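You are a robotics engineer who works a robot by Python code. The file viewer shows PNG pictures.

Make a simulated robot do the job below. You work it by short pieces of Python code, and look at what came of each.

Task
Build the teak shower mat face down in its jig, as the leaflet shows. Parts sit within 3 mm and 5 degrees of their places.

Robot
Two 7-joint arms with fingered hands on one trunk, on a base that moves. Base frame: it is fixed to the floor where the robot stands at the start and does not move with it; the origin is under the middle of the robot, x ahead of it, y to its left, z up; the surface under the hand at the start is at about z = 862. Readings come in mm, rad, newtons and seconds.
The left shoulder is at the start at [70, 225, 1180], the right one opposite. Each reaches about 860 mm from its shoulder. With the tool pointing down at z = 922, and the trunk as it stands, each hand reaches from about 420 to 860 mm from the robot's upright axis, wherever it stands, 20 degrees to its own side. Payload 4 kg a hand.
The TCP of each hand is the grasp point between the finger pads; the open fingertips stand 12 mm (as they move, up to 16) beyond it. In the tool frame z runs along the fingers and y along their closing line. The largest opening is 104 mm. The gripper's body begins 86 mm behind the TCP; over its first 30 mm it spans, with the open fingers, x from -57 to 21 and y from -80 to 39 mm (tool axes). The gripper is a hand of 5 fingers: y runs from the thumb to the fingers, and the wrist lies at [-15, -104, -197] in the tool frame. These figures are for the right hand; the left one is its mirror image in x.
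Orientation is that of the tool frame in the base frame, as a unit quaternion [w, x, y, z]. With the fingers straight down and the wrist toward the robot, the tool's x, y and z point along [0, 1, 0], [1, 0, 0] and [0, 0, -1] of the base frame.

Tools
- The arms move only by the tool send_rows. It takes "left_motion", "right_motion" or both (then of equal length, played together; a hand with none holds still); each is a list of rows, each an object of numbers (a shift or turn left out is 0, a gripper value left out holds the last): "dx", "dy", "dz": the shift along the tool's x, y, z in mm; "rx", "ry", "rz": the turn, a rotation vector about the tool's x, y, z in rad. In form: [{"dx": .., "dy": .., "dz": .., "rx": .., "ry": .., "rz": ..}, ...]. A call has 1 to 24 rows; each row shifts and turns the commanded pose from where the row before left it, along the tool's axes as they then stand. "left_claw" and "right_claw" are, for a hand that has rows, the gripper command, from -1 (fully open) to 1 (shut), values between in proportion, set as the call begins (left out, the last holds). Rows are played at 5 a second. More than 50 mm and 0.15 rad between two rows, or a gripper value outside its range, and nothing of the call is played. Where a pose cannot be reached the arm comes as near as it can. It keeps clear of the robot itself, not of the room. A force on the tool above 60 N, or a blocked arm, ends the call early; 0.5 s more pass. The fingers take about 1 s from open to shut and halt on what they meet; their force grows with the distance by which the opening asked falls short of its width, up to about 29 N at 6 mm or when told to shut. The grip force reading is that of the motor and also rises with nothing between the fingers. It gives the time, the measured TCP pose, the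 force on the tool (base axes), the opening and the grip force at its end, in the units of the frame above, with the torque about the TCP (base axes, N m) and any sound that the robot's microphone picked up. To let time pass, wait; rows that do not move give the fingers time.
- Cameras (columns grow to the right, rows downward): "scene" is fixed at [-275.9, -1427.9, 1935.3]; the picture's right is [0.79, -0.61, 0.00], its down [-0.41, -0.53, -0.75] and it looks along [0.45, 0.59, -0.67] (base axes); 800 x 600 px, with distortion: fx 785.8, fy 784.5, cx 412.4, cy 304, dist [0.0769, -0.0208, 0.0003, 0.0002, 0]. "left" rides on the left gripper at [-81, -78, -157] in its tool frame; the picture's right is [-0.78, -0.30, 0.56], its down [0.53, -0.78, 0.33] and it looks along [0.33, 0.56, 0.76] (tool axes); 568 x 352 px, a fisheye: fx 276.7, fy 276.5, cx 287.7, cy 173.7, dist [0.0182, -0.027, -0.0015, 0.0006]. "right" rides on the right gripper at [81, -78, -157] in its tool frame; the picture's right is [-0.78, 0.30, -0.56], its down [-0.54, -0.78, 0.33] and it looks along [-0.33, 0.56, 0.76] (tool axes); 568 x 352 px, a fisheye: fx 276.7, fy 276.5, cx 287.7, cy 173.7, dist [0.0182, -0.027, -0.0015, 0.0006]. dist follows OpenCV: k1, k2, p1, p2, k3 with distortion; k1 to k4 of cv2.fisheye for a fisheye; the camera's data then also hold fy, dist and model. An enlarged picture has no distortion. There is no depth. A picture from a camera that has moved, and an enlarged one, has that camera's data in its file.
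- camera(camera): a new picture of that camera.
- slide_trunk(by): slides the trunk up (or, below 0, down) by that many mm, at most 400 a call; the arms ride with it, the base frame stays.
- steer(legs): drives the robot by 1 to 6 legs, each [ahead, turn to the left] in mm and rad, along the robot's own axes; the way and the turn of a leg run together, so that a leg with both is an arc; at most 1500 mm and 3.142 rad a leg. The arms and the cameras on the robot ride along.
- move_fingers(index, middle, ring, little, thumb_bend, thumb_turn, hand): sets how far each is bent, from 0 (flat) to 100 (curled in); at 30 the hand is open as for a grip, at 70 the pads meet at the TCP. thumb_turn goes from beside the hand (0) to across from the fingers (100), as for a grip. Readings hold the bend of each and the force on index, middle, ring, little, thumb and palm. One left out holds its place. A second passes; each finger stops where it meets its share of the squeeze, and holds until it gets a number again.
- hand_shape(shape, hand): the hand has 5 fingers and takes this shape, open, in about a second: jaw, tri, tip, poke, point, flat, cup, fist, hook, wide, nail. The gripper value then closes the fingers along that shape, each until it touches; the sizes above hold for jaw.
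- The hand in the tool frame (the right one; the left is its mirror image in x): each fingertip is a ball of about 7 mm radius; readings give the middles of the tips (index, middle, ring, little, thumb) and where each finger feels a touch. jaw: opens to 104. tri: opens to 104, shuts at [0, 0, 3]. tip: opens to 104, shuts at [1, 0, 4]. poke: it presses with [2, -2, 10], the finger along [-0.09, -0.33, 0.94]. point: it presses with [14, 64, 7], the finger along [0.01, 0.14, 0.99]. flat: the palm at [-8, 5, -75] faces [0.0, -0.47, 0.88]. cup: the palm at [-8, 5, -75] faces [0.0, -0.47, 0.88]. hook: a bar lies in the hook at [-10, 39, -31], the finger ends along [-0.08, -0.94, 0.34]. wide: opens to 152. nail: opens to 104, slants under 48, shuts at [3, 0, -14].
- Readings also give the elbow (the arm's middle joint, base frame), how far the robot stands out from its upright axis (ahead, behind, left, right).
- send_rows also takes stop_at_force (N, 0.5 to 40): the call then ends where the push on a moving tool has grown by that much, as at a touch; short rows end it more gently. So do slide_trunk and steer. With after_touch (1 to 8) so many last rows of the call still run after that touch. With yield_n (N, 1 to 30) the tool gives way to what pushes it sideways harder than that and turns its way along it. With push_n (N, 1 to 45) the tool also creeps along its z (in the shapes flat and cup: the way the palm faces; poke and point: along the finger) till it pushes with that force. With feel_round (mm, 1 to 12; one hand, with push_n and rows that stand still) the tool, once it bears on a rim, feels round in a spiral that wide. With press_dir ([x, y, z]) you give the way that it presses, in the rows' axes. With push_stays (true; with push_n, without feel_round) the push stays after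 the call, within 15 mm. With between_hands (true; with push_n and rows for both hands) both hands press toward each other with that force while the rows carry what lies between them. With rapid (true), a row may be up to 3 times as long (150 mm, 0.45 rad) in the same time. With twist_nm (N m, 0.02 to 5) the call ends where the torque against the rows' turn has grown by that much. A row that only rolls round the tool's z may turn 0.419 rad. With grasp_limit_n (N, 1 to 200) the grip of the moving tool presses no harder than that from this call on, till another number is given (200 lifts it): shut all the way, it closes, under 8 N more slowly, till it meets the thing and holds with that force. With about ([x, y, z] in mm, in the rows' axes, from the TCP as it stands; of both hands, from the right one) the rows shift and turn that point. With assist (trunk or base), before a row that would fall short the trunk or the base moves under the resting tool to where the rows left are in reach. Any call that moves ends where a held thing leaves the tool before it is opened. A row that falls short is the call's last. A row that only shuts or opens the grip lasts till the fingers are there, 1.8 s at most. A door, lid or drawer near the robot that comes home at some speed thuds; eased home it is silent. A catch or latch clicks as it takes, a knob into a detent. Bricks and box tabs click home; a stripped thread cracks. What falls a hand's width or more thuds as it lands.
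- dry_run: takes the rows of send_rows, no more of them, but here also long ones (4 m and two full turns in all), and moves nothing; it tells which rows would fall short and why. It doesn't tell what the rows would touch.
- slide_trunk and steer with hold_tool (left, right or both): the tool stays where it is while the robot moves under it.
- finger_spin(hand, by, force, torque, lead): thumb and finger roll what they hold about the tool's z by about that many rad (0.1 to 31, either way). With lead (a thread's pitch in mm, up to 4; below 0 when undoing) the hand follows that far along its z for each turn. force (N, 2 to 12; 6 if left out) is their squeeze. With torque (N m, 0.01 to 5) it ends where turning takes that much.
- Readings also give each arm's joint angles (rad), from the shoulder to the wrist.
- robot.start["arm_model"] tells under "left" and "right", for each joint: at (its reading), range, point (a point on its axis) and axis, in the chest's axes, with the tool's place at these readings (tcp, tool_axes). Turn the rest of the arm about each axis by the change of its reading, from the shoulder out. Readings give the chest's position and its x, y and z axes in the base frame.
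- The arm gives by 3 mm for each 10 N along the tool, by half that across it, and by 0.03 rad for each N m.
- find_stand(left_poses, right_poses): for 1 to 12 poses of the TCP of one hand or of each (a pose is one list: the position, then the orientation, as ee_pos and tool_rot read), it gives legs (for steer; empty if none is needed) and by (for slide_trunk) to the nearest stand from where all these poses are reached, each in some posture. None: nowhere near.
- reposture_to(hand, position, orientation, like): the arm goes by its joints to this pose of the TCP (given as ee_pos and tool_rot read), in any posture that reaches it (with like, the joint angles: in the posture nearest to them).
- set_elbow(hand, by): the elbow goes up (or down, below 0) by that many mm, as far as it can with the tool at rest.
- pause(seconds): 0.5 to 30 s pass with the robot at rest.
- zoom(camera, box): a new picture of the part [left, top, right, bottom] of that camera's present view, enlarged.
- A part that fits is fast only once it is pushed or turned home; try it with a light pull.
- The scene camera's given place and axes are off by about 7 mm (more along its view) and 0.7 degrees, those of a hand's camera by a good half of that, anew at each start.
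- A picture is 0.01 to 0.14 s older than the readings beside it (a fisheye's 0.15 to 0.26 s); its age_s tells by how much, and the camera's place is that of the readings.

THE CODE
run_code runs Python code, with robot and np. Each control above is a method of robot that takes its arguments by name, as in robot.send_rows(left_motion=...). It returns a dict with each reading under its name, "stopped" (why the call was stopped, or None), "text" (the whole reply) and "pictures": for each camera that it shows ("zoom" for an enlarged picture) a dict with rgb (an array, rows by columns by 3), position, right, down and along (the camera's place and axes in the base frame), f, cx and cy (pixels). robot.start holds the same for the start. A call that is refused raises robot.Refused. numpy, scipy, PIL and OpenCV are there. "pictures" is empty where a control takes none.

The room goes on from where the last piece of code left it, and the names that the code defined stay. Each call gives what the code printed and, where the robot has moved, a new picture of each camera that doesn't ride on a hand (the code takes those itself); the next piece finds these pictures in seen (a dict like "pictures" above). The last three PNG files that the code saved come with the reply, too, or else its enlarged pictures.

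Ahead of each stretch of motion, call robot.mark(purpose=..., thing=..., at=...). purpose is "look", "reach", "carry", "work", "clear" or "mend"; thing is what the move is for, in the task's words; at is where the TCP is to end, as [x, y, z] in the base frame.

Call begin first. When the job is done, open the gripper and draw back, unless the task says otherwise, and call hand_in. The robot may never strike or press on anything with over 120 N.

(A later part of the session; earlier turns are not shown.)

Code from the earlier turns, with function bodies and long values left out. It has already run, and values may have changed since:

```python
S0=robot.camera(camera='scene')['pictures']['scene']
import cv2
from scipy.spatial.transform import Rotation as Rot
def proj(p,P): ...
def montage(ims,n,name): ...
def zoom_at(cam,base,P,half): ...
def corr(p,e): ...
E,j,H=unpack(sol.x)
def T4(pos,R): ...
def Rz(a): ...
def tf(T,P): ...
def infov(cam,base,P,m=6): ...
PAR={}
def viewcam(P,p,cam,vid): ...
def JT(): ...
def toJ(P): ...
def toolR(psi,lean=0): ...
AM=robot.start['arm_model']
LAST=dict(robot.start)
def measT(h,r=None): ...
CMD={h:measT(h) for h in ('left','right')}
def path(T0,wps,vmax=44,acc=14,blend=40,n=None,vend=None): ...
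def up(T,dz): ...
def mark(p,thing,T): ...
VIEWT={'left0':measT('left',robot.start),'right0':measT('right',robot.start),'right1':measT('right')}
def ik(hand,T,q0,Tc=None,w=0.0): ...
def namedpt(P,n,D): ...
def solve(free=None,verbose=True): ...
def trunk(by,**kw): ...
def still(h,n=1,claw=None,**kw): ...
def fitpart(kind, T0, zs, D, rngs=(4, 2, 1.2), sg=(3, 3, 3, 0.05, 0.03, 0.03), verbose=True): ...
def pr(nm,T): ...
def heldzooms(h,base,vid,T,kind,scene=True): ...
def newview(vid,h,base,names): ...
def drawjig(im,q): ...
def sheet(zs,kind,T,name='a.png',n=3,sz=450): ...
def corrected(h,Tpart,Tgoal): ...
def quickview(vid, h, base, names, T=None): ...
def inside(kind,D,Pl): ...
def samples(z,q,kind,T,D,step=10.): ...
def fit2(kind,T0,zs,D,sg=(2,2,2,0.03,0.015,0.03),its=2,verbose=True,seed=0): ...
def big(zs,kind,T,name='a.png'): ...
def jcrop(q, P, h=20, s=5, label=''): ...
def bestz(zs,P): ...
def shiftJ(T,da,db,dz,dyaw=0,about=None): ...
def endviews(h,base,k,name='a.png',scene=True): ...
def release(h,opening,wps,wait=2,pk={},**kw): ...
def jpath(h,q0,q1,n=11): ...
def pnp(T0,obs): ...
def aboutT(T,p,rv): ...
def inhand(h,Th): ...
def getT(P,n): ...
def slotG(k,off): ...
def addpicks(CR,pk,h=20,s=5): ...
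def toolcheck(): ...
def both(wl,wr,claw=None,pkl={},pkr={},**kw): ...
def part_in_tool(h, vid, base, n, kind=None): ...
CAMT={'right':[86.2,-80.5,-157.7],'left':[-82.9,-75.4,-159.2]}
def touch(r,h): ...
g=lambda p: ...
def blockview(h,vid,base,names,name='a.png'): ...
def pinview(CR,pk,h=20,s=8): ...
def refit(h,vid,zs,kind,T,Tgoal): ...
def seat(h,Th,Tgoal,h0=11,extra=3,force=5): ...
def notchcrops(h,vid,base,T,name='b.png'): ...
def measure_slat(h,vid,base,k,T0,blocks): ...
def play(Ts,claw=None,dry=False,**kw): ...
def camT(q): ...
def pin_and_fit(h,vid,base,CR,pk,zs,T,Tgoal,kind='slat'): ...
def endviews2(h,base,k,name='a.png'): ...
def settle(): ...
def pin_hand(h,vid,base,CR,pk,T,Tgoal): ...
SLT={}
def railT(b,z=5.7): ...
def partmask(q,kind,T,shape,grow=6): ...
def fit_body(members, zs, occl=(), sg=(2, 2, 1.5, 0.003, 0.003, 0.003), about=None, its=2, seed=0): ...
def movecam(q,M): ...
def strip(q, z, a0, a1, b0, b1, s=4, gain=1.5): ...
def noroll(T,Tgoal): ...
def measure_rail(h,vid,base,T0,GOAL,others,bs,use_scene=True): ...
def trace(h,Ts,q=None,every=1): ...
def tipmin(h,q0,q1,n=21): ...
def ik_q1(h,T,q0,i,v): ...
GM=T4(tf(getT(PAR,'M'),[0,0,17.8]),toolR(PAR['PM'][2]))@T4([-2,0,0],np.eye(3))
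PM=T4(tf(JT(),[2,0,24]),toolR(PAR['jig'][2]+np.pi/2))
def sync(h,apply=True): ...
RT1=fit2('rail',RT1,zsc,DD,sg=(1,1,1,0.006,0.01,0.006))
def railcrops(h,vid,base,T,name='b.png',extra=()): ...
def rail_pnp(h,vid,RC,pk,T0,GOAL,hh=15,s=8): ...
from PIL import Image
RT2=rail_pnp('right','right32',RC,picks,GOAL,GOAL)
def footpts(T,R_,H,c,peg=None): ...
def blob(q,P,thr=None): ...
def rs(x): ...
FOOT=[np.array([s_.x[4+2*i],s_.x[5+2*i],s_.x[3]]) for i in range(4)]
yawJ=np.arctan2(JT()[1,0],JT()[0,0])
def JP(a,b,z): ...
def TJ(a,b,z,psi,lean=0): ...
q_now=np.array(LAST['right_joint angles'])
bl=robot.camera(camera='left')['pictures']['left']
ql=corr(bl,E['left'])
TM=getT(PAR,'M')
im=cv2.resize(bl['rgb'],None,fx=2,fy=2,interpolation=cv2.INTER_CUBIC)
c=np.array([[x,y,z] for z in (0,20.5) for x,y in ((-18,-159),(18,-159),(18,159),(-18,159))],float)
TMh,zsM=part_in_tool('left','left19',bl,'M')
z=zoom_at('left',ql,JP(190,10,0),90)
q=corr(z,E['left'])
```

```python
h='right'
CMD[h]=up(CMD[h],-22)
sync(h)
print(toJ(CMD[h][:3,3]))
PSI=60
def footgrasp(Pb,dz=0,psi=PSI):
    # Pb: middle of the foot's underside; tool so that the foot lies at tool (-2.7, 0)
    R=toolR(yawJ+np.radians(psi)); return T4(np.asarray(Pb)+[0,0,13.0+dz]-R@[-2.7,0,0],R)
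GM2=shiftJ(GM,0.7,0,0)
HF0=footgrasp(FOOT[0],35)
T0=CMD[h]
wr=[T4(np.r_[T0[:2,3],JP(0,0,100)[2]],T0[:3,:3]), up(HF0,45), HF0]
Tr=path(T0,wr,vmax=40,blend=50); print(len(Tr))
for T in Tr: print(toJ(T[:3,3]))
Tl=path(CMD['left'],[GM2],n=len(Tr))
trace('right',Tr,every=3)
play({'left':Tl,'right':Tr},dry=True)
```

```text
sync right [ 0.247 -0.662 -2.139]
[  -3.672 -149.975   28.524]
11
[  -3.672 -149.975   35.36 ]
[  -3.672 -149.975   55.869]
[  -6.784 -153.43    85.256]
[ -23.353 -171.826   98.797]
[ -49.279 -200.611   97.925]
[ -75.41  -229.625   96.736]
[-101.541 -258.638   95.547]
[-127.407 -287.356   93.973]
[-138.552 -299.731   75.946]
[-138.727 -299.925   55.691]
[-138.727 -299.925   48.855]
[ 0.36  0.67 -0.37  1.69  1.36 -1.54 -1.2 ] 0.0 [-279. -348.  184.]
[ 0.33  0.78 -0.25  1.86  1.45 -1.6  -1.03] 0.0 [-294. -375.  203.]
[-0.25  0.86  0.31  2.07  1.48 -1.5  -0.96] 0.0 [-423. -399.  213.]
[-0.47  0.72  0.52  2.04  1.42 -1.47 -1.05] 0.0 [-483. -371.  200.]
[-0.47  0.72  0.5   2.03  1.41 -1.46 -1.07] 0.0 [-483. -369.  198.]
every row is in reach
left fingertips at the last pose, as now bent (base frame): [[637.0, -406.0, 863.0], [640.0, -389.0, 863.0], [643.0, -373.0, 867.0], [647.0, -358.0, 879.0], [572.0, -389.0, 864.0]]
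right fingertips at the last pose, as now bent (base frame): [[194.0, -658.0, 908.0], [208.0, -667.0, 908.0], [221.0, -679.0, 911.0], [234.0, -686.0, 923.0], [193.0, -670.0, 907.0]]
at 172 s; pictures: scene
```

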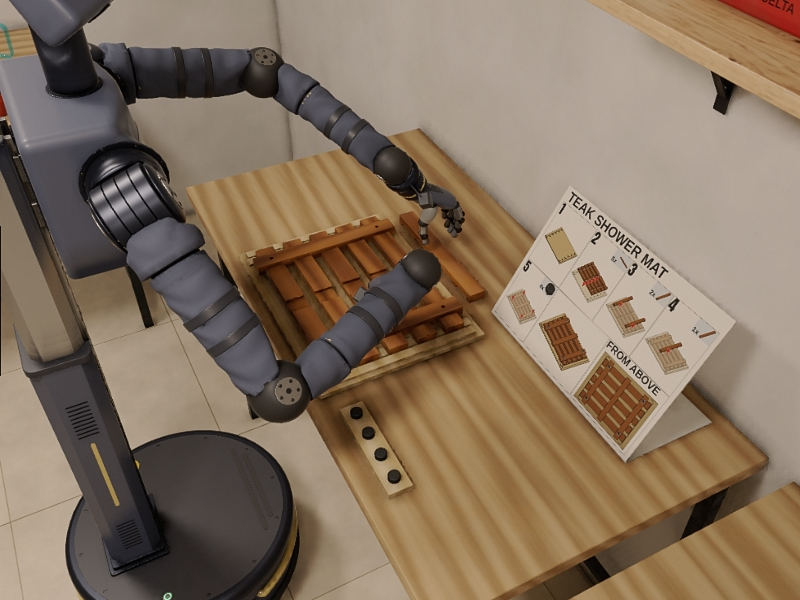

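```python
mark('reach','middle rail',GM2)
r=play({'left':Tl,'right':Tr})
```

```text
left t 174.7 pos [604.1, -395.8, 866.7] J [216.9  28.2   5.2] off [-2.4 -0.5 -0.5] [ 0.003 -0.    -0.001] F [0.6, -0.6, -0.1] M [-0.01, 0.0, -0.04] open 52.2 grip 0.1 ff [0.0, 0.0, 0.1, 0.1, 0.0, 0.1]
right t 174.7 pos [198.9, -661.2, 912.1] J [-139.1 -300.2   50.6] off [-0.4 -0.2  1.8] [-0.001 -0.002  0.004] F [0.4, -0.5, -0.6] M [0.03, 0.01, 0.0] open 0.5 grip 23.2 ff [0.0, 0.0, 0.1, 0.0, 0.1, 0.1]
  >> ["left joints allow a turn about the tool's z of: [0.698, -0.524]", "right joints allow a turn about the tool's z of: [2.443, -2.793]"]
at 175 s; pictures: scene
```

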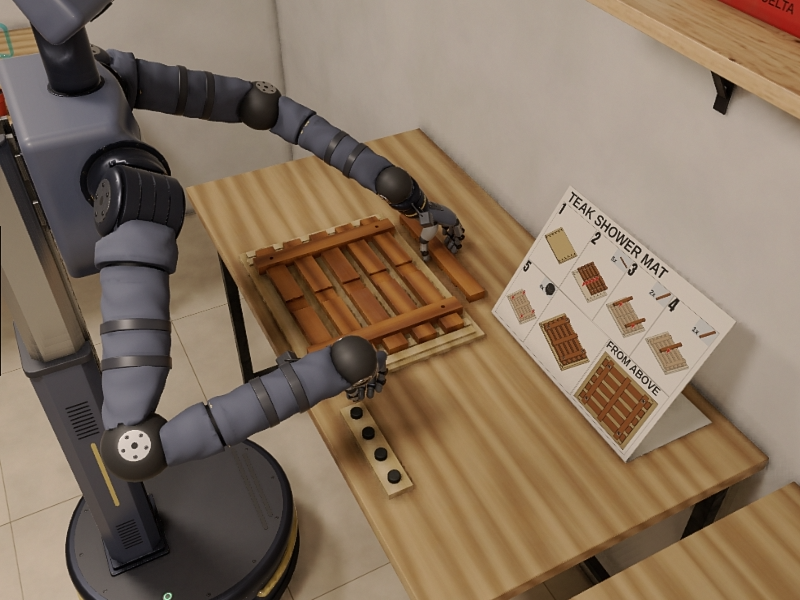

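```python
h='left'
r=play({h:[shiftJ(CMD[h],0.6,0,0)]},{h:1})
print(LAST['left_fingertips'], LAST.get('left_touch'))
bl=robot.camera(camera='left')['pictures']['left']
TMg,zsM=part_in_tool('left','left20',bl,'M')
pr('in tool',np.linalg.inv(measT('left'))@TMg)
GOALM=shiftJ(railT(0.6),-0.6,0,0)
TgM=corrected('left',TMg,GOALM); print(toJ(TgM[:3,3]), TgM[:3,:3].T@JT()[:3,:3])
```

```text
left t 177.4 pos [605.9, -395.0, 868.6] J [218.6  29.3   7.1] off [-1.2  0.4  1.4] [ 0.003 -0.    -0.001] F [-0.4, -0.2, 0.1] M [-0.02, -0.05, -0.04] open 30.9 grip 29.0 ff [4.7, 2.7, 2.0, 0.0, 9.5, 0.0]
  >> ["left joints allow a turn about the tool's z of: [0.698, -0.524]"]
[[-6.4, 22.0, 4.5], [10.7, 21.8, 3.8], [26.8, 21.9, 0.3], [43.7, 19.8, -11.8], [0.1, -24.8, 3.2]] [[-5.9, 17.0, 4.2], [11.1, 16.5, 3.8], [26.7, 16.2, -0.2], None, [-0.4, -19.4, 3.5]]
fit2 n 95 score 0.29 x [-2.029 -0.642  0.437 -0.001 -0.     0.01 ]
in tool [ 1.14 -2.08 18.73] rot deg [127.85 126.48   0.2 ]
[ 0.803  3.92  23.062] [[-1.     0.01   0.001]
 [ 0.01   1.    -0.   ]
 [-0.001 -0.    -1.   ]]
at 178 s; pictures: scene, 798_zoom.png, 799_zoom.png, 800_zoom.png
```

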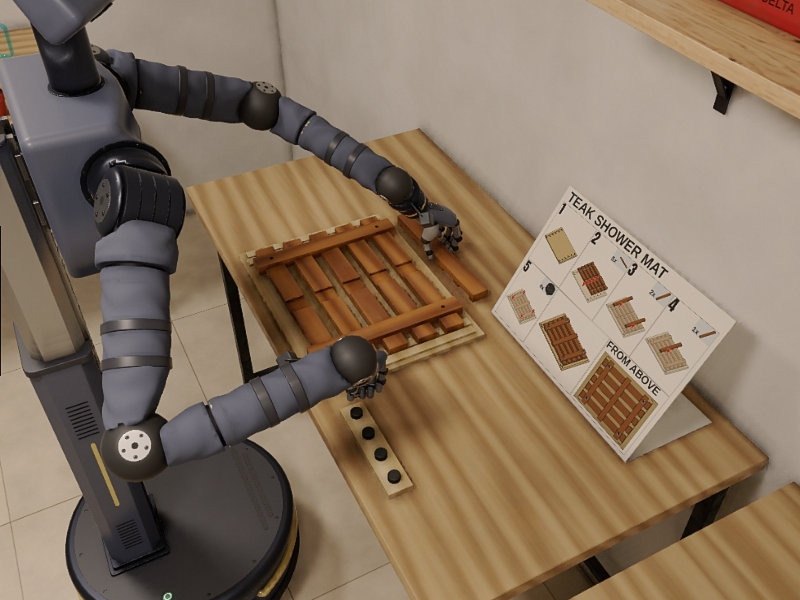

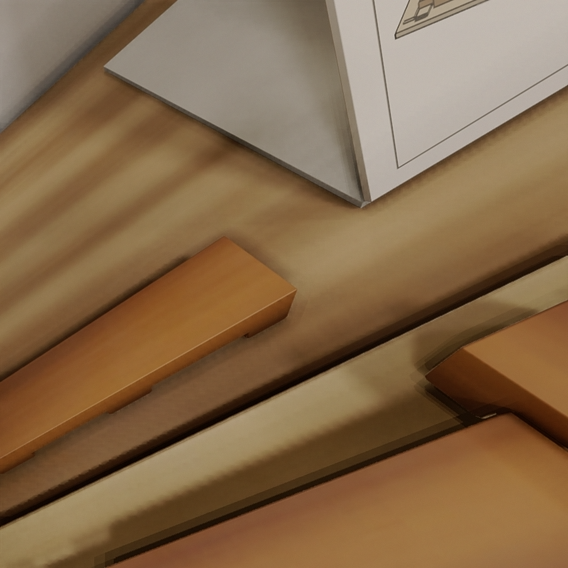

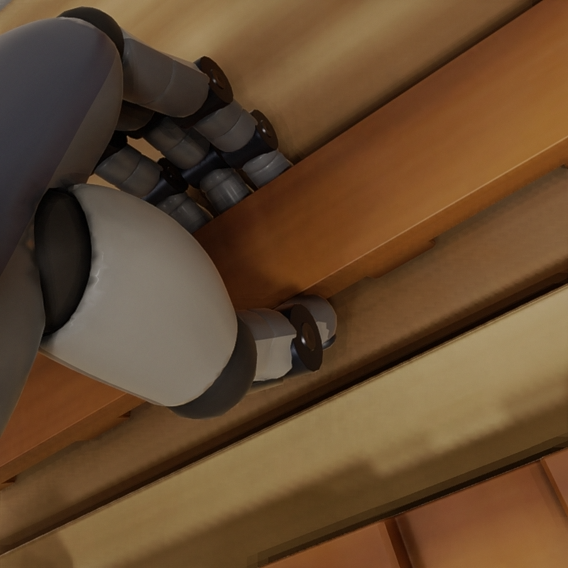

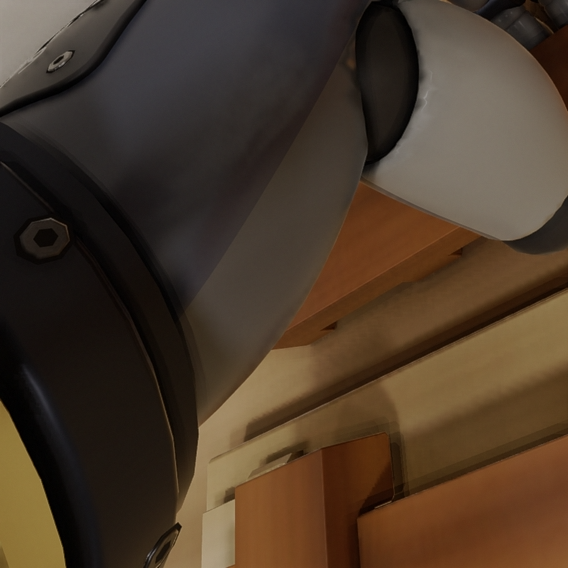

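```python
h='left'
print(AM['left']['range'], LAST['left_joint angles'])
Tin=np.linalg.inv(measT('left'))@TMg; Tin[1,3]=-1.6
plans={}
for nm,G in (('y=+b',GOALM),('y=-b',GOALM@T4([0,0,0],Rz(np.pi)))):
    Tg=G@np.linalg.inv(Tin); Tg=T4(Tg[:3,3],toolR(np.arctan2(Tg[1,1],Tg[0,1])))
    T0=CMD[h]
    Ts=path(T0,[up(T0,75),up(Tg,55),up(Tg,22)],vmax=36,blend=35); print(nm,len(Ts),toJ(Tg[:3,3]))
    trace(h,Ts,every=3); plans[nm]=(Tg,Ts)
    if len(Ts)<=24: play({h:Ts},dry=True)
```

```text
[[-1.15192, 2.96706], [-0.40143, 2.56563], [-2.56563, 2.56563], [0.03491, 2.51327], [-2.86234, 2.86234], [-2.00713, 2.00713], [-3.00197, 3.00197]] [1.234, -0.037, -1.756, 0.852, -2.382, 0.93, -1.861]
y=+b 20 [ 0.621  2.196 24.423]
[ 1.25 -0.03 -1.75  0.87 -2.37  0.94 -1.87] 0.0 [-68. 272. 315.]
[ 1.36  0.03 -1.71  1.06 -2.34  1.13 -1.78] 0.0 [-57. 291. 350.]
[ 1.34 -0.02 -1.71  1.16 -2.38  1.43 -1.41] 0.0 [-59. 274. 345.]
[ 1.3  -0.1  -1.68  1.18 -2.36  1.7  -1.1 ] 0.0 [-65. 249. 335.]
[ 1.25 -0.17 -1.62  1.15 -2.32  1.92 -0.8 ] 0.0 [-75. 225. 320.]
[ 1.31 -0.24 -1.72  1.12 -2.01  1.99 -0.4 ] 0.0 [-76. 203. 338.]
[ 1.29 -0.28 -1.79  1.07 -1.86  1.96 -0.18] 0.0 [-82. 190. 331.]
[ 1.27 -0.29 -1.8   1.05 -1.87  1.94 -0.18] 0.0 [-84. 189. 328.]
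every row is in reach
left fingertips at the last pose, as now bent (base frame): [[395.0, -365.0, 904.0], [378.0, -362.0, 904.0], [361.0, -360.0, 908.0], [347.0, -360.0, 920.0], [382.0, -407.0, 905.0]]
y=-b 21 [-1.821 -0.996 24.423]
[ 1.25 -0.03 -1.75  0.87 -2.37  0.94 -1.87] 0.0 [-68. 272. 314.]
[ 1.36  0.06 -1.71  1.09 -2.32  1.05 -1.9 ] 0.0 [-56. 302. 350.]
[ 1.37  0.19 -1.74  1.32 -2.29  0.93 -2.08] 0.0 [-58. 343. 355.]
[ 1.39  0.27 -1.77  1.47 -2.19  0.8  -2.33] 0.0 [-61. 370. 361.]
[ 1.42  0.32 -1.81  1.56 -2.02  0.68 -2.66] 0.0 [-63. 385. 369.]
[ 1.7   0.21 -2.21  1.62 -1.57  0.31 -2.98] 1.9 [-54. 352. 454.]
[ 1.9  -0.03 -2.55  1.63 -2.72 -0.2  -1.78] 0.0 [-62. 279. 513.]
[ 1.83 -0.03 -2.55  1.59 -2.74 -0.18 -1.8 ] 0.0 [-56. 279. 490.]
every row is in reach
left fingertips at the last pose, as now bent (base frame): [[373.0, -409.0, 903.0], [389.0, -411.0, 903.0], [406.0, -413.0, 907.0], [421.0, -413.0, 919.0], [385.0, -366.0, 905.0]]
at 178 s; pictures: scene
```

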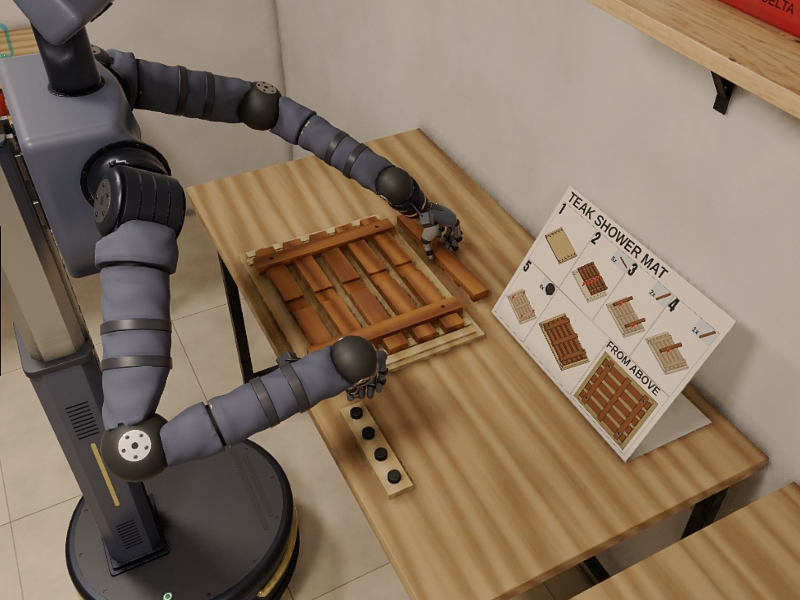

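```python
h='left'
Tg,Ts=plans['y=+b']
Ts=Ts+[Ts[-1]]*2
mark('carry','middle rail',Tg)
r=play({h:Ts,'right':[CMD['right']]*len(Ts)},{'right':1-44/52})
print(LAST['left_joint angles'],LAST['left_fingertips'])
bl=robot.camera(camera='left')['pictures']['left']
Image.fromarray(bl['rgb']).resize((1136,704)).save('a.png')
```

```text
left t 182.4 pos [385.8, -385.2, 906.7] J [-0.1  2.8 45.2] off [-0.7  0.7 -1.2] [ 0.006  0.002 -0.002] F [-0.2, 0.3, -0.9] M [-0.03, 0.0, -0.03] open 25.5 grip 29.2 ff [15.0, 9.4, 4.1, 0.0, 28.5, 0.1]
right t 182.4 pos [199.0, -661.3, 911.9] J [-139.  -300.3   50.4] off [-0.3 -0.3  1.6] [-0.003 -0.001  0.004] F [-0.1, 0.1, 0.4] M [0.01, 0.02, 0.0] open 43.3 grip 0.0 ff [0.1, 0.0, 0.0, 0.1, 0.1, 0.1]
  >> ["left joints allow a turn about the tool's z of: [3.316, -3.84]", "right joints allow a turn about the tool's z of: [2.443, -2.793]"]
[1.253, -0.286, -1.773, 1.051, -1.901, 1.97, -0.188] [[-6.4, 22.0, 4.5], [10.7, 21.8, 3.8], [26.8, 21.9, 0.3], [42.1, 17.9, -12.2], [-0.1, -21.1, 3.4]]
at 182 s; pictures: scene, a.png
```

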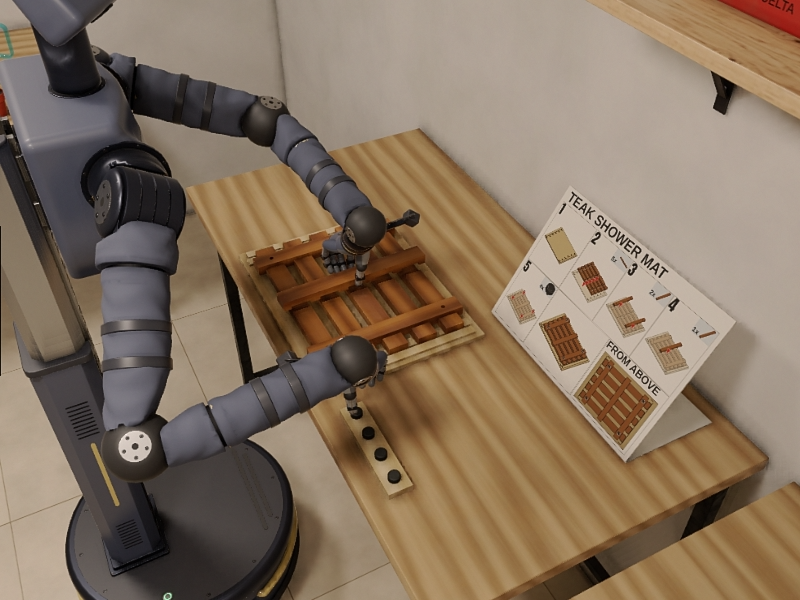

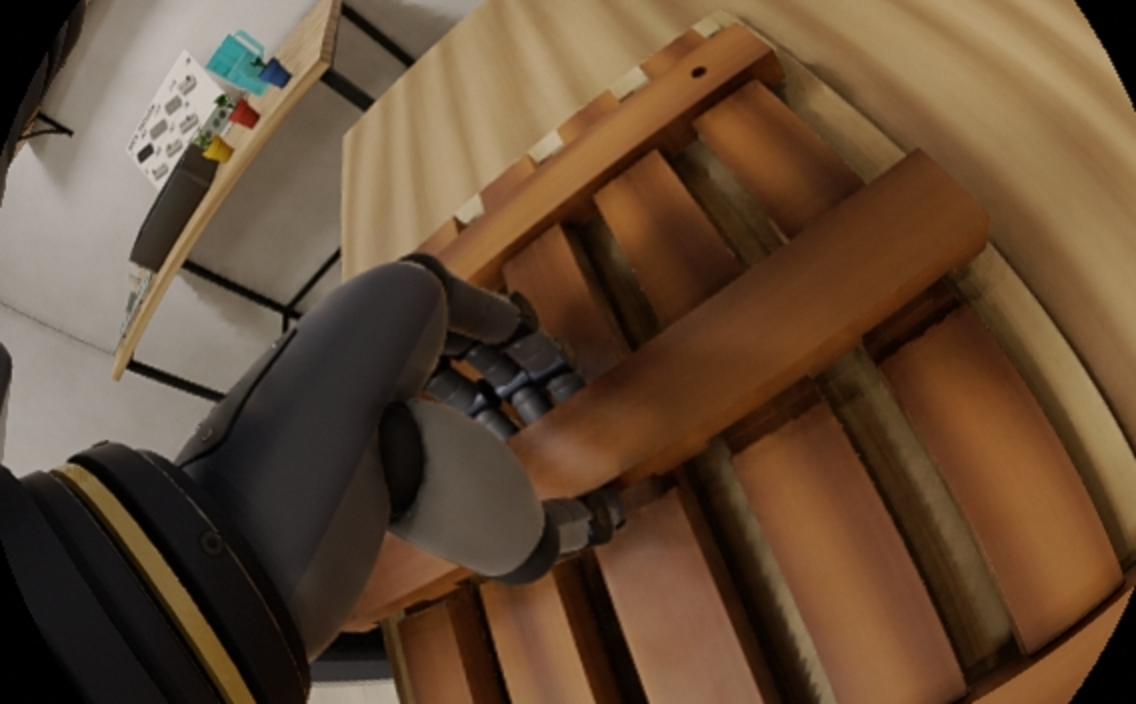

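```python
Tin[1,3]=0.3
T0=measT('left')@Tin; pr('guess',np.linalg.inv(GOALM)@T0)
Tm,zs2=measure_rail('left','left21',bl,T0,GOALM,[('rail',RT1),('rail',RT2)],-40)
ims=[]; RCm=[]
pts=[('cn-',[-18,159.3,20.5]),('cn+',[18,159.3,20.5]),('cf-',[-18,-159.3,20.5]),('cf+',[18,-159.3,20.5])]
for cam in ('scene','left'):
    for nm,p in pts:
        P=tf(Tm,p); q0=corr(bl if cam=='left' else S0,E[cam])
        if not infov(cam,q0,P): continue
        z=zoom_at(cam,q0,P,40 if cam=='left' else 50); q=viewcam(PAR,z,cam,'left21' if cam=='left' else 'scene0'); RCm.append((cam,z,p,P)); ims.append(jcrop(q,P,15,8,'%d %s %s'%(len(ims),cam[0],nm)))
montage(ims,4,'b.png')
# notch edges of the slats on the near side of the rail
ims=[]
for cam in ('scene','left'):
    for k in (-2,-1,1,2):
        P=JP(k*61.9-0.6,0.6-18.5,19); q0=corr(bl if cam=='left' else S0,E[cam])
        z=zoom_at(cam,q0,P,50); q=viewcam(PAR,z,cam,'left21' if cam=='left' else 'scene0'); ims.append(jcrop(q,P,30,4,'%s %d'%(cam[0],k)))
montage(ims,4,'a.png')
```

```text
guess [ 2.59  0.72 20.78] rot deg [-0.06 -0.36 -0.13]
body n 355 score 0.47 shift J [-0.825  0.357 -0.388] rot [-0.001 -0.003 -0.003]
fit2 n 277 score 0.29 x [-2.05   1.117  1.856 -0.001  0.014  0.027]
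off goal (x=+b, y=-a) [ 0.53  1.84 22.63] rot deg [-0.12  0.46  1.42]
fit2 n 101 score 0.31 x [-0.078 -0.546 -0.209  0.001  0.01   0.003]
hand only [ 0.47  1.29 22.42] rot deg [-0.07  1.03  1.58]
at 182 s; pictures: b.png, a.png
```

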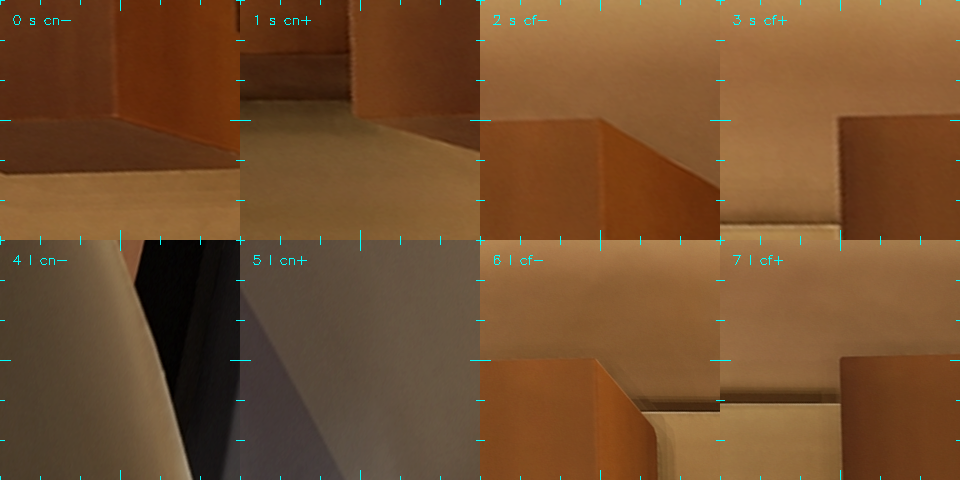

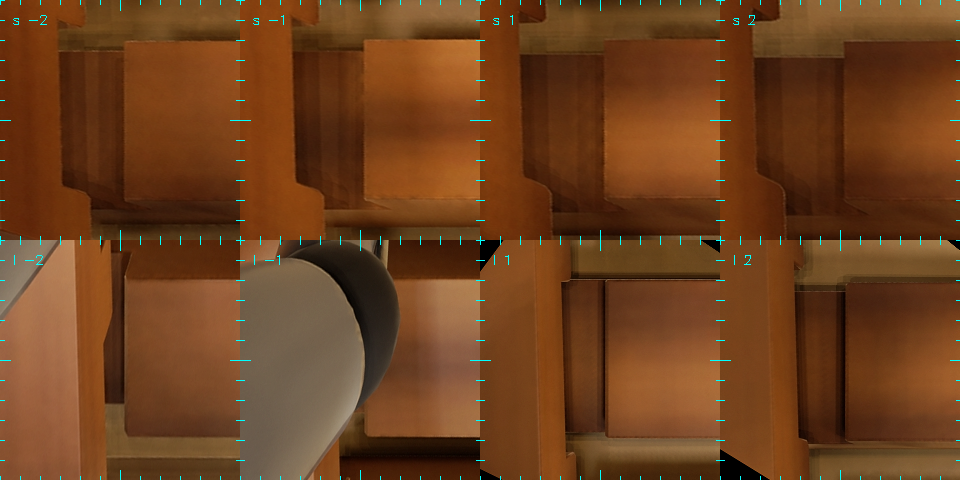

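```python
h='left'
T0=CMD[h]
Tc=shiftJ(T0,1.3,-0.6,0,np.radians(-1.35),about=Tm[:3,3])
mark('carry','middle rail',up(Tc,-14))
Ts=[up(Tc,-3),up(Tc,-6),up(Tc,-9),up(Tc,-12),up(Tc,-14),up(Tc,-16)]
r=play({h:Ts},stop_at_force=5)
print(LAST['left_touch'])
bl=robot.camera(camera='left')['pictures']['left']
T0=measT('left')@np.linalg.inv(VIEWT['left21'])@Tm
Tm2,zs2=measure_rail('left','left22',bl,T0,GOALM,[('rail',RT1),('rail',RT2)],-40)
Image.fromarray(bl['rgb']).resize((1136,704)).save('a.png')
```

```text
left t 184.5 pos [386.7, -387.4, 894.0] J [ 1.1  0.7 32.5] off [-0.9 -0.6  0. ] [ 0.002 -0.     0.003] F [-0.6, 0.1, 0.5] M [-0.01, 0.0, 0.03] open 25.5 grip 29.1 ff [15.0, 9.6, 4.3, 0.1, 30.3, 0.0]
STOPPED: stopped in row 6 (left hand): the force on the tool changed by as much as was asked; the commanded pose now lies on the row's line, as far along as the tool got
  >> ["left joints allow a turn about the tool's z of: [3.316, -0.349]", "stopped in row 6 (left hand): the force on the tool changed by as much as was asked; the commanded pose now lies on the row's line, as far along as the tool got"]
[[-5.4, 18.1, 4.0], [10.8, 17.7, 4.0], [26.7, 16.6, -0.3], None, [-0.4, -17.4, 2.4]]
body n 271 score 0.47 shift J [-1.092 -0.419  0.194] rot [-0.001 -0.004 -0.001]
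fit2 n 280 score 0.38 x [ 0.985 -0.406 -0.35   0.001  0.005 -0.002]
off goal (x=+b, y=-a) [-0.53  0.18  9.57] rot deg [-0.21  0.99  0.28]
fit2 n 100 score 0.36 x [ 0.041 -0.205 -0.143  0.002  0.001  0.001]
hand only [-0.49 -0.02  9.43] rot deg [-0.08  1.03  0.34]
at 184 s; pictures: scene, a.png
```

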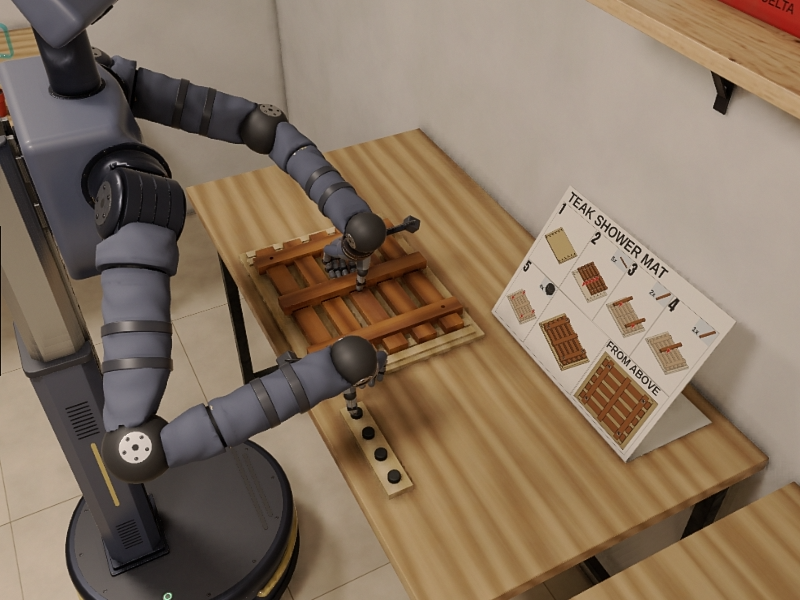

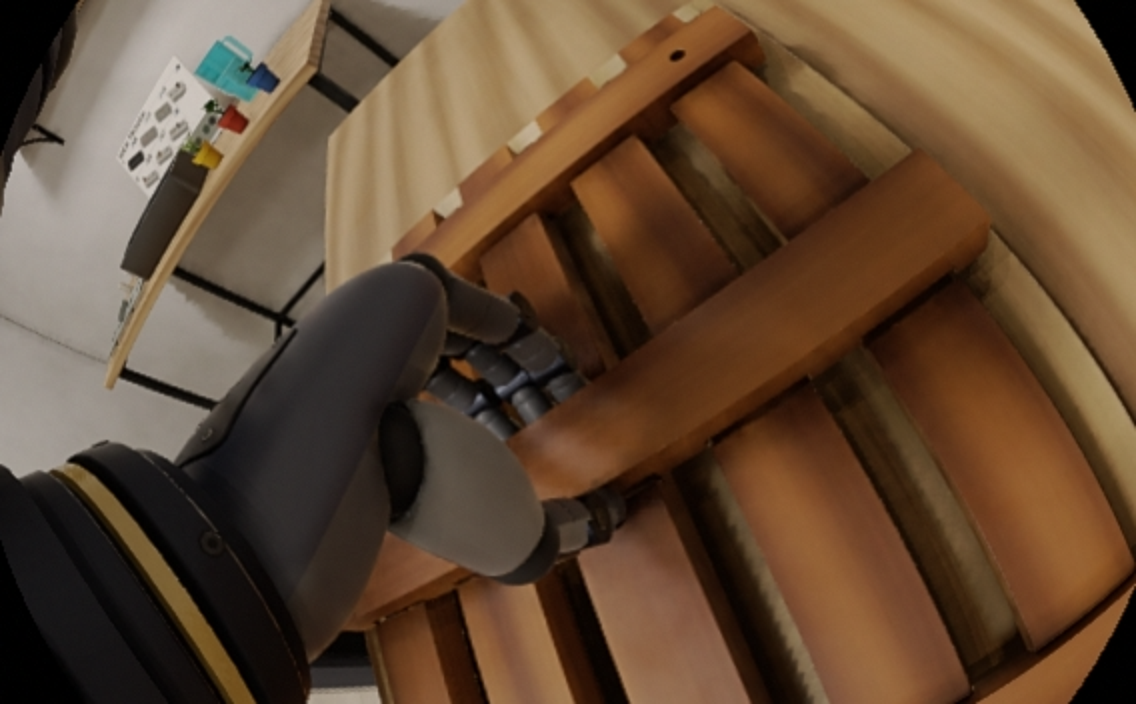

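```python
h='left'
Tc=shiftJ(CMD[h],0,0.45,-0.4,np.radians(-0.3),about=Tm2[:3,3])
r=play({h:[Tc]})
mark('clear','middle rail',up(Tc,21))
Ts=[up(Tc,0.5),up(Tc,0.5)]+path(up(Tc,0.5),[up(Tc,21)],n=3)
r=play({h:Ts},{h:1-46/52})
bl=robot.camera(camera='left')['pictures']['left']
Image.fromarray(bl['rgb']).resize((1136,704)).save('a.png')
Tm3,zs2=measure_rail('left','left23',bl,GOALM,GOALM,[('rail',RT1),('rail',RT2)],-40)
```

```text
left t 185.1 pos [386.7, -386.4, 894.8] J [ 0.9  1.7 33.3] off [-1.  -0.1  1.2] [0.    0.    0.001] F [-1.1, -0.1, 0.5] M [-0.05, -0.01, -0.04] open 25.5 grip 28.5 ff [15.2, 9.5, 4.1, 0.0, 29.9, 0.1]
  >> ["left joints allow a turn about the tool's z of: [3.316, -0.349]"]
left t 187.2 pos [387.5, -386.9, 913.4] J [ 1.8  1.4 51.9] off [-0.2 -0.6 -1.2] [ 0.002 -0.     0.001] F [0.3, -0.8, -0.1] M [0.01, -0.04, 0.01] open 45.8 grip 0.0 ff [0.0, 0.1, 0.1, 0.0, 0.1, 0.0]
  >> ["left joints allow a turn about the tool's z of: [2.967, -3.84]"]
body n 261 score 0.46 shift J [ 0.386 -0.047  2.583] rot [-0.002 -0.003 -0.002]
fit2 n 299 score 0.24 x [-1.943  0.046  3.106 -0.002  0.    -0.001]
off goal (x=+b, y=-a) [-1.94  0.05  3.11] rot deg [-0.13  0.03 -0.04]
fit2 n 105 score 0.28 x [-0.172 -0.153  0.432  0.001  0.003  0.   ]
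hand only [-2.12 -0.11  3.54] rot deg [-0.07  0.19 -0.02]
at 187 s; pictures: scene, a.png
```

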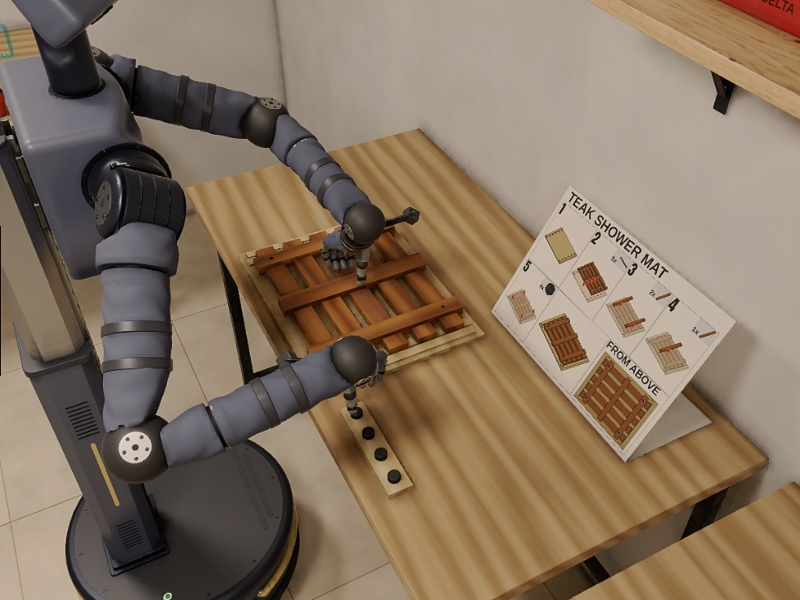

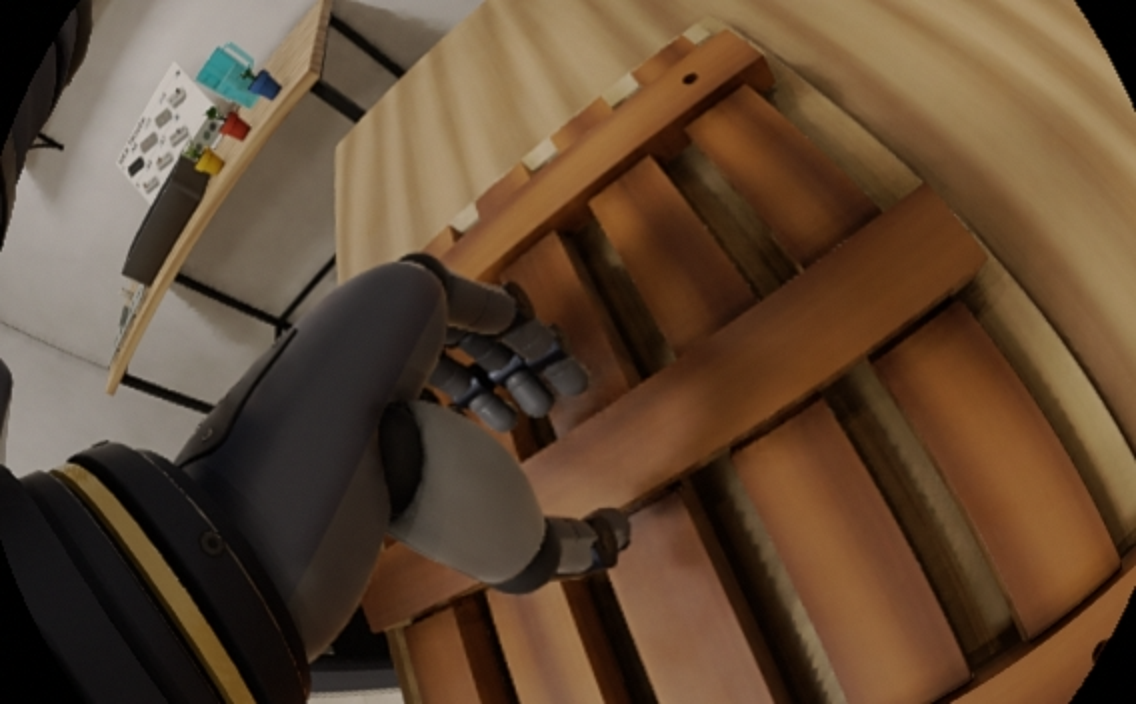

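```python
bl=robot.camera(camera='left')['pictures']['left']
T0=shiftJ(GOALM,0,-2,6)
Tm3,zs2=measure_rail('left','left24',bl,T0,GOALM,[('rail',RT1),('rail',RT2)],-40)
def railcorners(h,vid,base,Tm,name='b.png'):
    ims=[]
    for cam in ('scene',h):
        for nm,p in pts:
            P=tf(Tm,p); q0=corr(base if cam==h else S0,E[cam])
            if not infov(cam,q0,P): continue
            z=zoom_at(cam,q0,P,40 if cam==h else 50); q=viewcam(PAR,z,cam,vid if cam==h else 'scene0'); ims.append(jcrop(q,P,15,8,'%d %s %s'%(len(ims),cam[0],nm)))
    montage(ims,4,name)
railcorners('left','left24',bl,Tm3)
z=zoom_at('scene',corr(S0,E['scene']),JP(-100,0,19),40); Image.fromarray(z['rgb']).save('a.png')
z=zoom_at('left',corr(bl,E['left']),JP(100,-10,19),70); Image.fromarray(z['rgb']).save('c.png')
```

```text
body n 264 score 0.47 shift J [ 0.397 -0.062  2.544] rot [-0.001 -0.003 -0.002]
fit2 n 302 score 0.25 x [-0.078  0.126 -2.379 -0.004 -0.01  -0.003]
off goal (x=+b, y=-a) [-2.08  0.13  3.62] rot deg [-0.22 -0.59 -0.16]
fit2 n 104 score 0.27 x [-0.019 -0.163  0.101  0.001 -0.001  0.001]
hand only [-2.1  -0.04  3.72] rot deg [-0.13 -0.65 -0.12]
at 187 s; pictures: b.png, a.png, c.png
```

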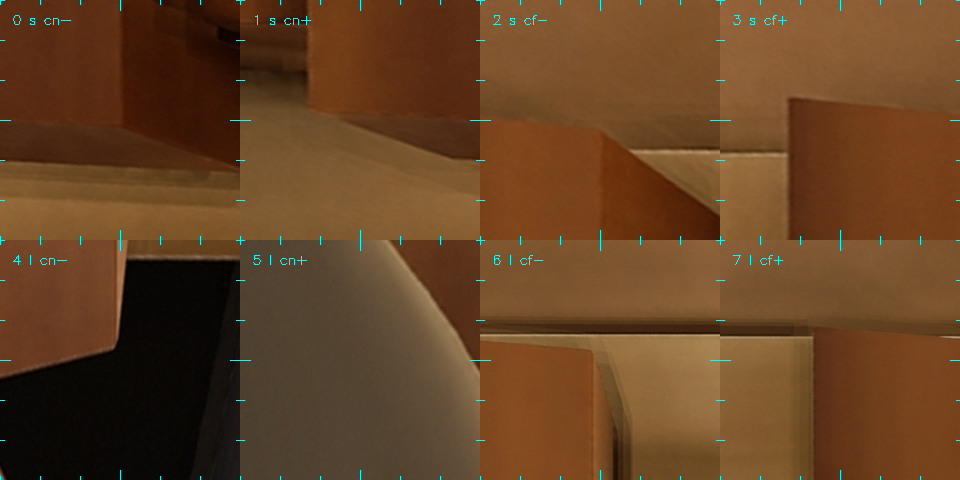

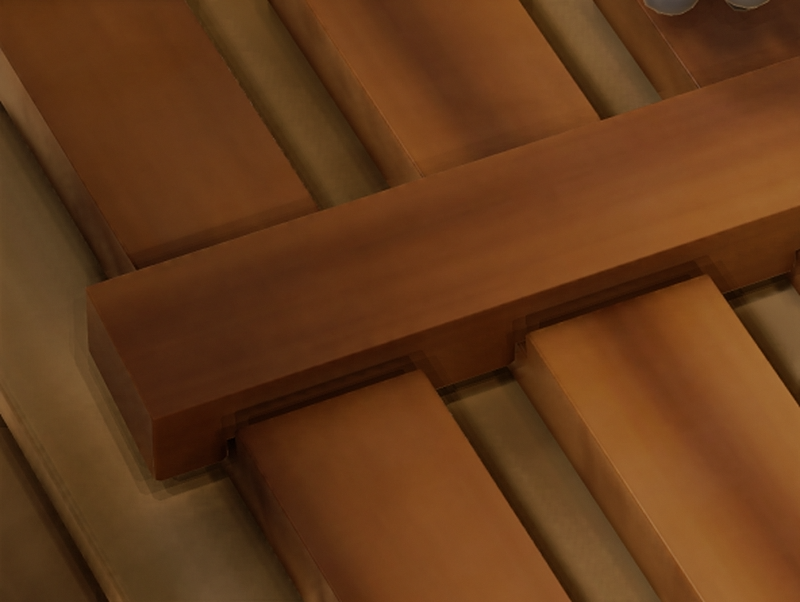

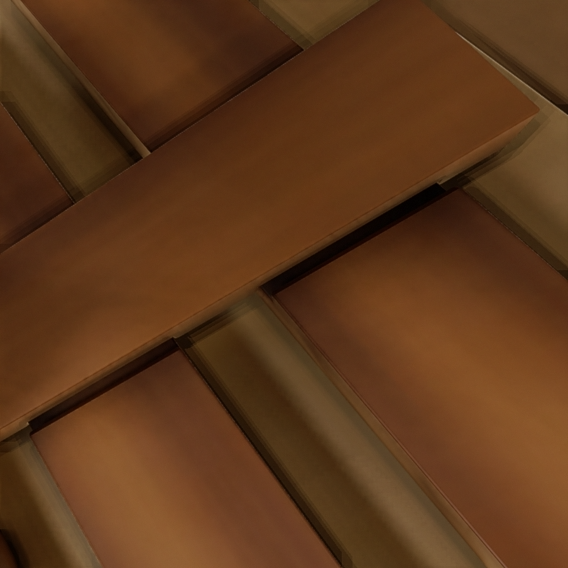

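```python
for sgn in (1,-1):
    T0=shiftJ(GOALM,0,0,3.6)@T4([0,0,0],Rot.from_rotvec([0,sgn*0.2,0]).as_matrix())
    print(sgn, toJ(tf(T0,[18,0,20.5])), toJ(tf(T0,[-18,0,20.5])))
T0=shiftJ(GOALM,0,2,3.6)@T4([0,0,0],Rot.from_rotvec([0,-0.2,0]).as_matrix())
Tm3,zs2=measure_rail('left','left24',bl,T0,GOALM,[('rail',RT1),('rail',RT2)],-40)
railcorners('left','left24',bl,Tm3)
for y in (124,0,-124):
    print(y,[np.round(toJ(tf(Tm3,[x,y,z]))[1:],1) for x,z in ((18,6.1),(-18,6.1),(18,20.5),(-18,20.5))])
print({k:np.round(toJ(SLT[k][:3,3]),2) for k in SLT})
```

```text
1 [-0.6   22.314 25.815] [ -0.6   -12.968  32.967]
-1 [-0.6   14.168 32.967] [ -0.6   -21.114  25.815]
body n 269 score 0.46 shift J [ 0.408 -0.058  2.554] rot [-0.001 -0.003 -0.002]
fit2 n 300 score 0.33 x [ 0.723  1.052  2.97  -0.     0.002  0.001]
off goal (x=+b, y=-a) [2.12 1.05 6.65] rot deg [ -0.01 -11.35   0.06]
fit2 n 104 score 0.37 x [-0.65  -0.579 -1.256 -0.003 -0.003 -0.001]
hand only [1.73 0.47 5.3 ] rot deg [ -0.16 -11.54  -0.  ]
124 [array([19. , 21.8]), array([-16.3,  14.7]), array([16.2, 36. ]), array([-19.1,  28.9])]
0 [array([19.2, 21.9]), array([-16.1,  14.8]), array([16.3, 36. ]), array([-19. ,  28.9])]
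-124 [array([19.3, 21.9]), array([-16. ,  14.8]), array([16.5, 36. ]), array([-18.8,  29. ])]
{2: array([122.88,   0.84,   0.  ]), 1: array([61.65,  0.45,  0.  ]), 0: array([-0.33,  0.43,  0.  ]), -1: array([-62.33,   0.82,   0.  ]), -2: array([-124.89,    0.42,    0.  ])}
at 187 s; pictures: b.png
```

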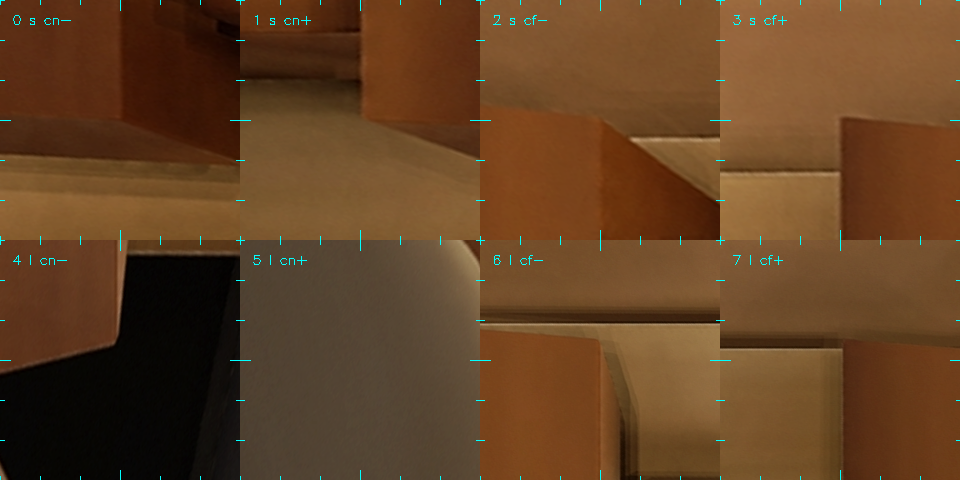

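```python
h='left'
T1=shiftJ(CMD[h],0,0,-3)
mark('mend','middle rail',shiftJ(T1,0,-4,-11))
r=play({h:[T1]},{h:1})
r=play({h:[T1]*4+[shiftJ(T1,0,-k,0) for k in (1,2,3,4)]+[shiftJ(T1,0,-4,0)]*2},push_n=5)
print(LAST['left_touch'],LAST['left_fingertips'])
bl=robot.camera(camera='left')['pictures']['left']
Image.fromarray(bl['rgb']).resize((1136,704)).save('a.png')
railcorners('left','left25',bl,GOALM)
```

```text
left t 187.9 pos [387.7, -387.1, 911.1] J [ 2.   1.2 49.6] off [-0.  -0.8 -0.5] [0.002 0.002 0.001] F [-0.5, 0.4, 0.0] M [-0.01, 0.01, -0.01] open 33.3 grip 0.1 ff [0.0, 0.0, 0.0, 0.1, 0.0, 0.0]
  >> ["left joints allow a turn about the tool's z of: [2.967, -3.84]"]
left t 190.1 pos [386.7, -391.0, 904.8] J [ 1.7 -2.8 43.3] off [-0.4 -0.7 -6.8] [ 0.004 -0.     0.003] F [0.0, 0.6, 5.5] M [0.06, -0.04, 0.02] open 0.0 grip 28.9 ff [0.0, 0.0, 0.1, 0.0, 0.2, 0.1]
  >> ["left joints allow a turn about the tool's z of: [2.967, -0.349]"]
Traceback (most recent call last):
  File "code122", line 7, in <module>
    print(LAST['left_touch'],LAST['left_fingertips'])
          ~~~~^^^^^^^^^^^^^^
KeyError: 'left_touch'
at 190 s; pictures: scene
```

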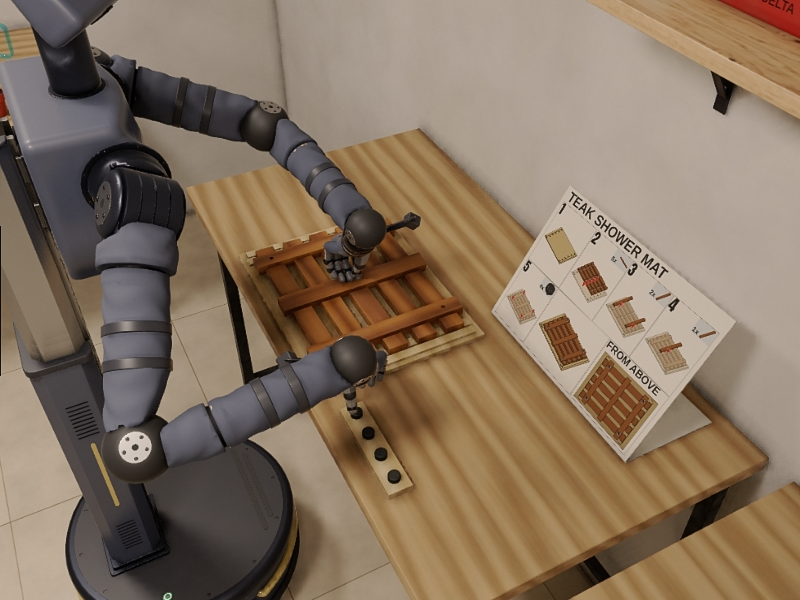

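```python
print(LAST['left_fingertips'],LAST['left_bend'])
bl=robot.camera(camera='left')['pictures']['left']
Image.fromarray(bl['rgb']).resize((1136,704)).save('a.png')
railcorners('left','left25',bl,Tm3)
z=zoom_at('scene',corr(S0,E['scene']),JP(-20,0,29),45); Image.fromarray(z['rgb']).save('c.png')
```

```text
[[-6.4, 1.4, 2.5], [10.3, 4.3, 3.2], [26.7, 4.0, 1.4], [42.5, 5.7, -12.0], [1.6, 5.8, -2.0]] [72.0, 71.0, 71.0, 71.0, 76.0, 100.0]
at 190 s; pictures: a.png, b.png, c.png
```

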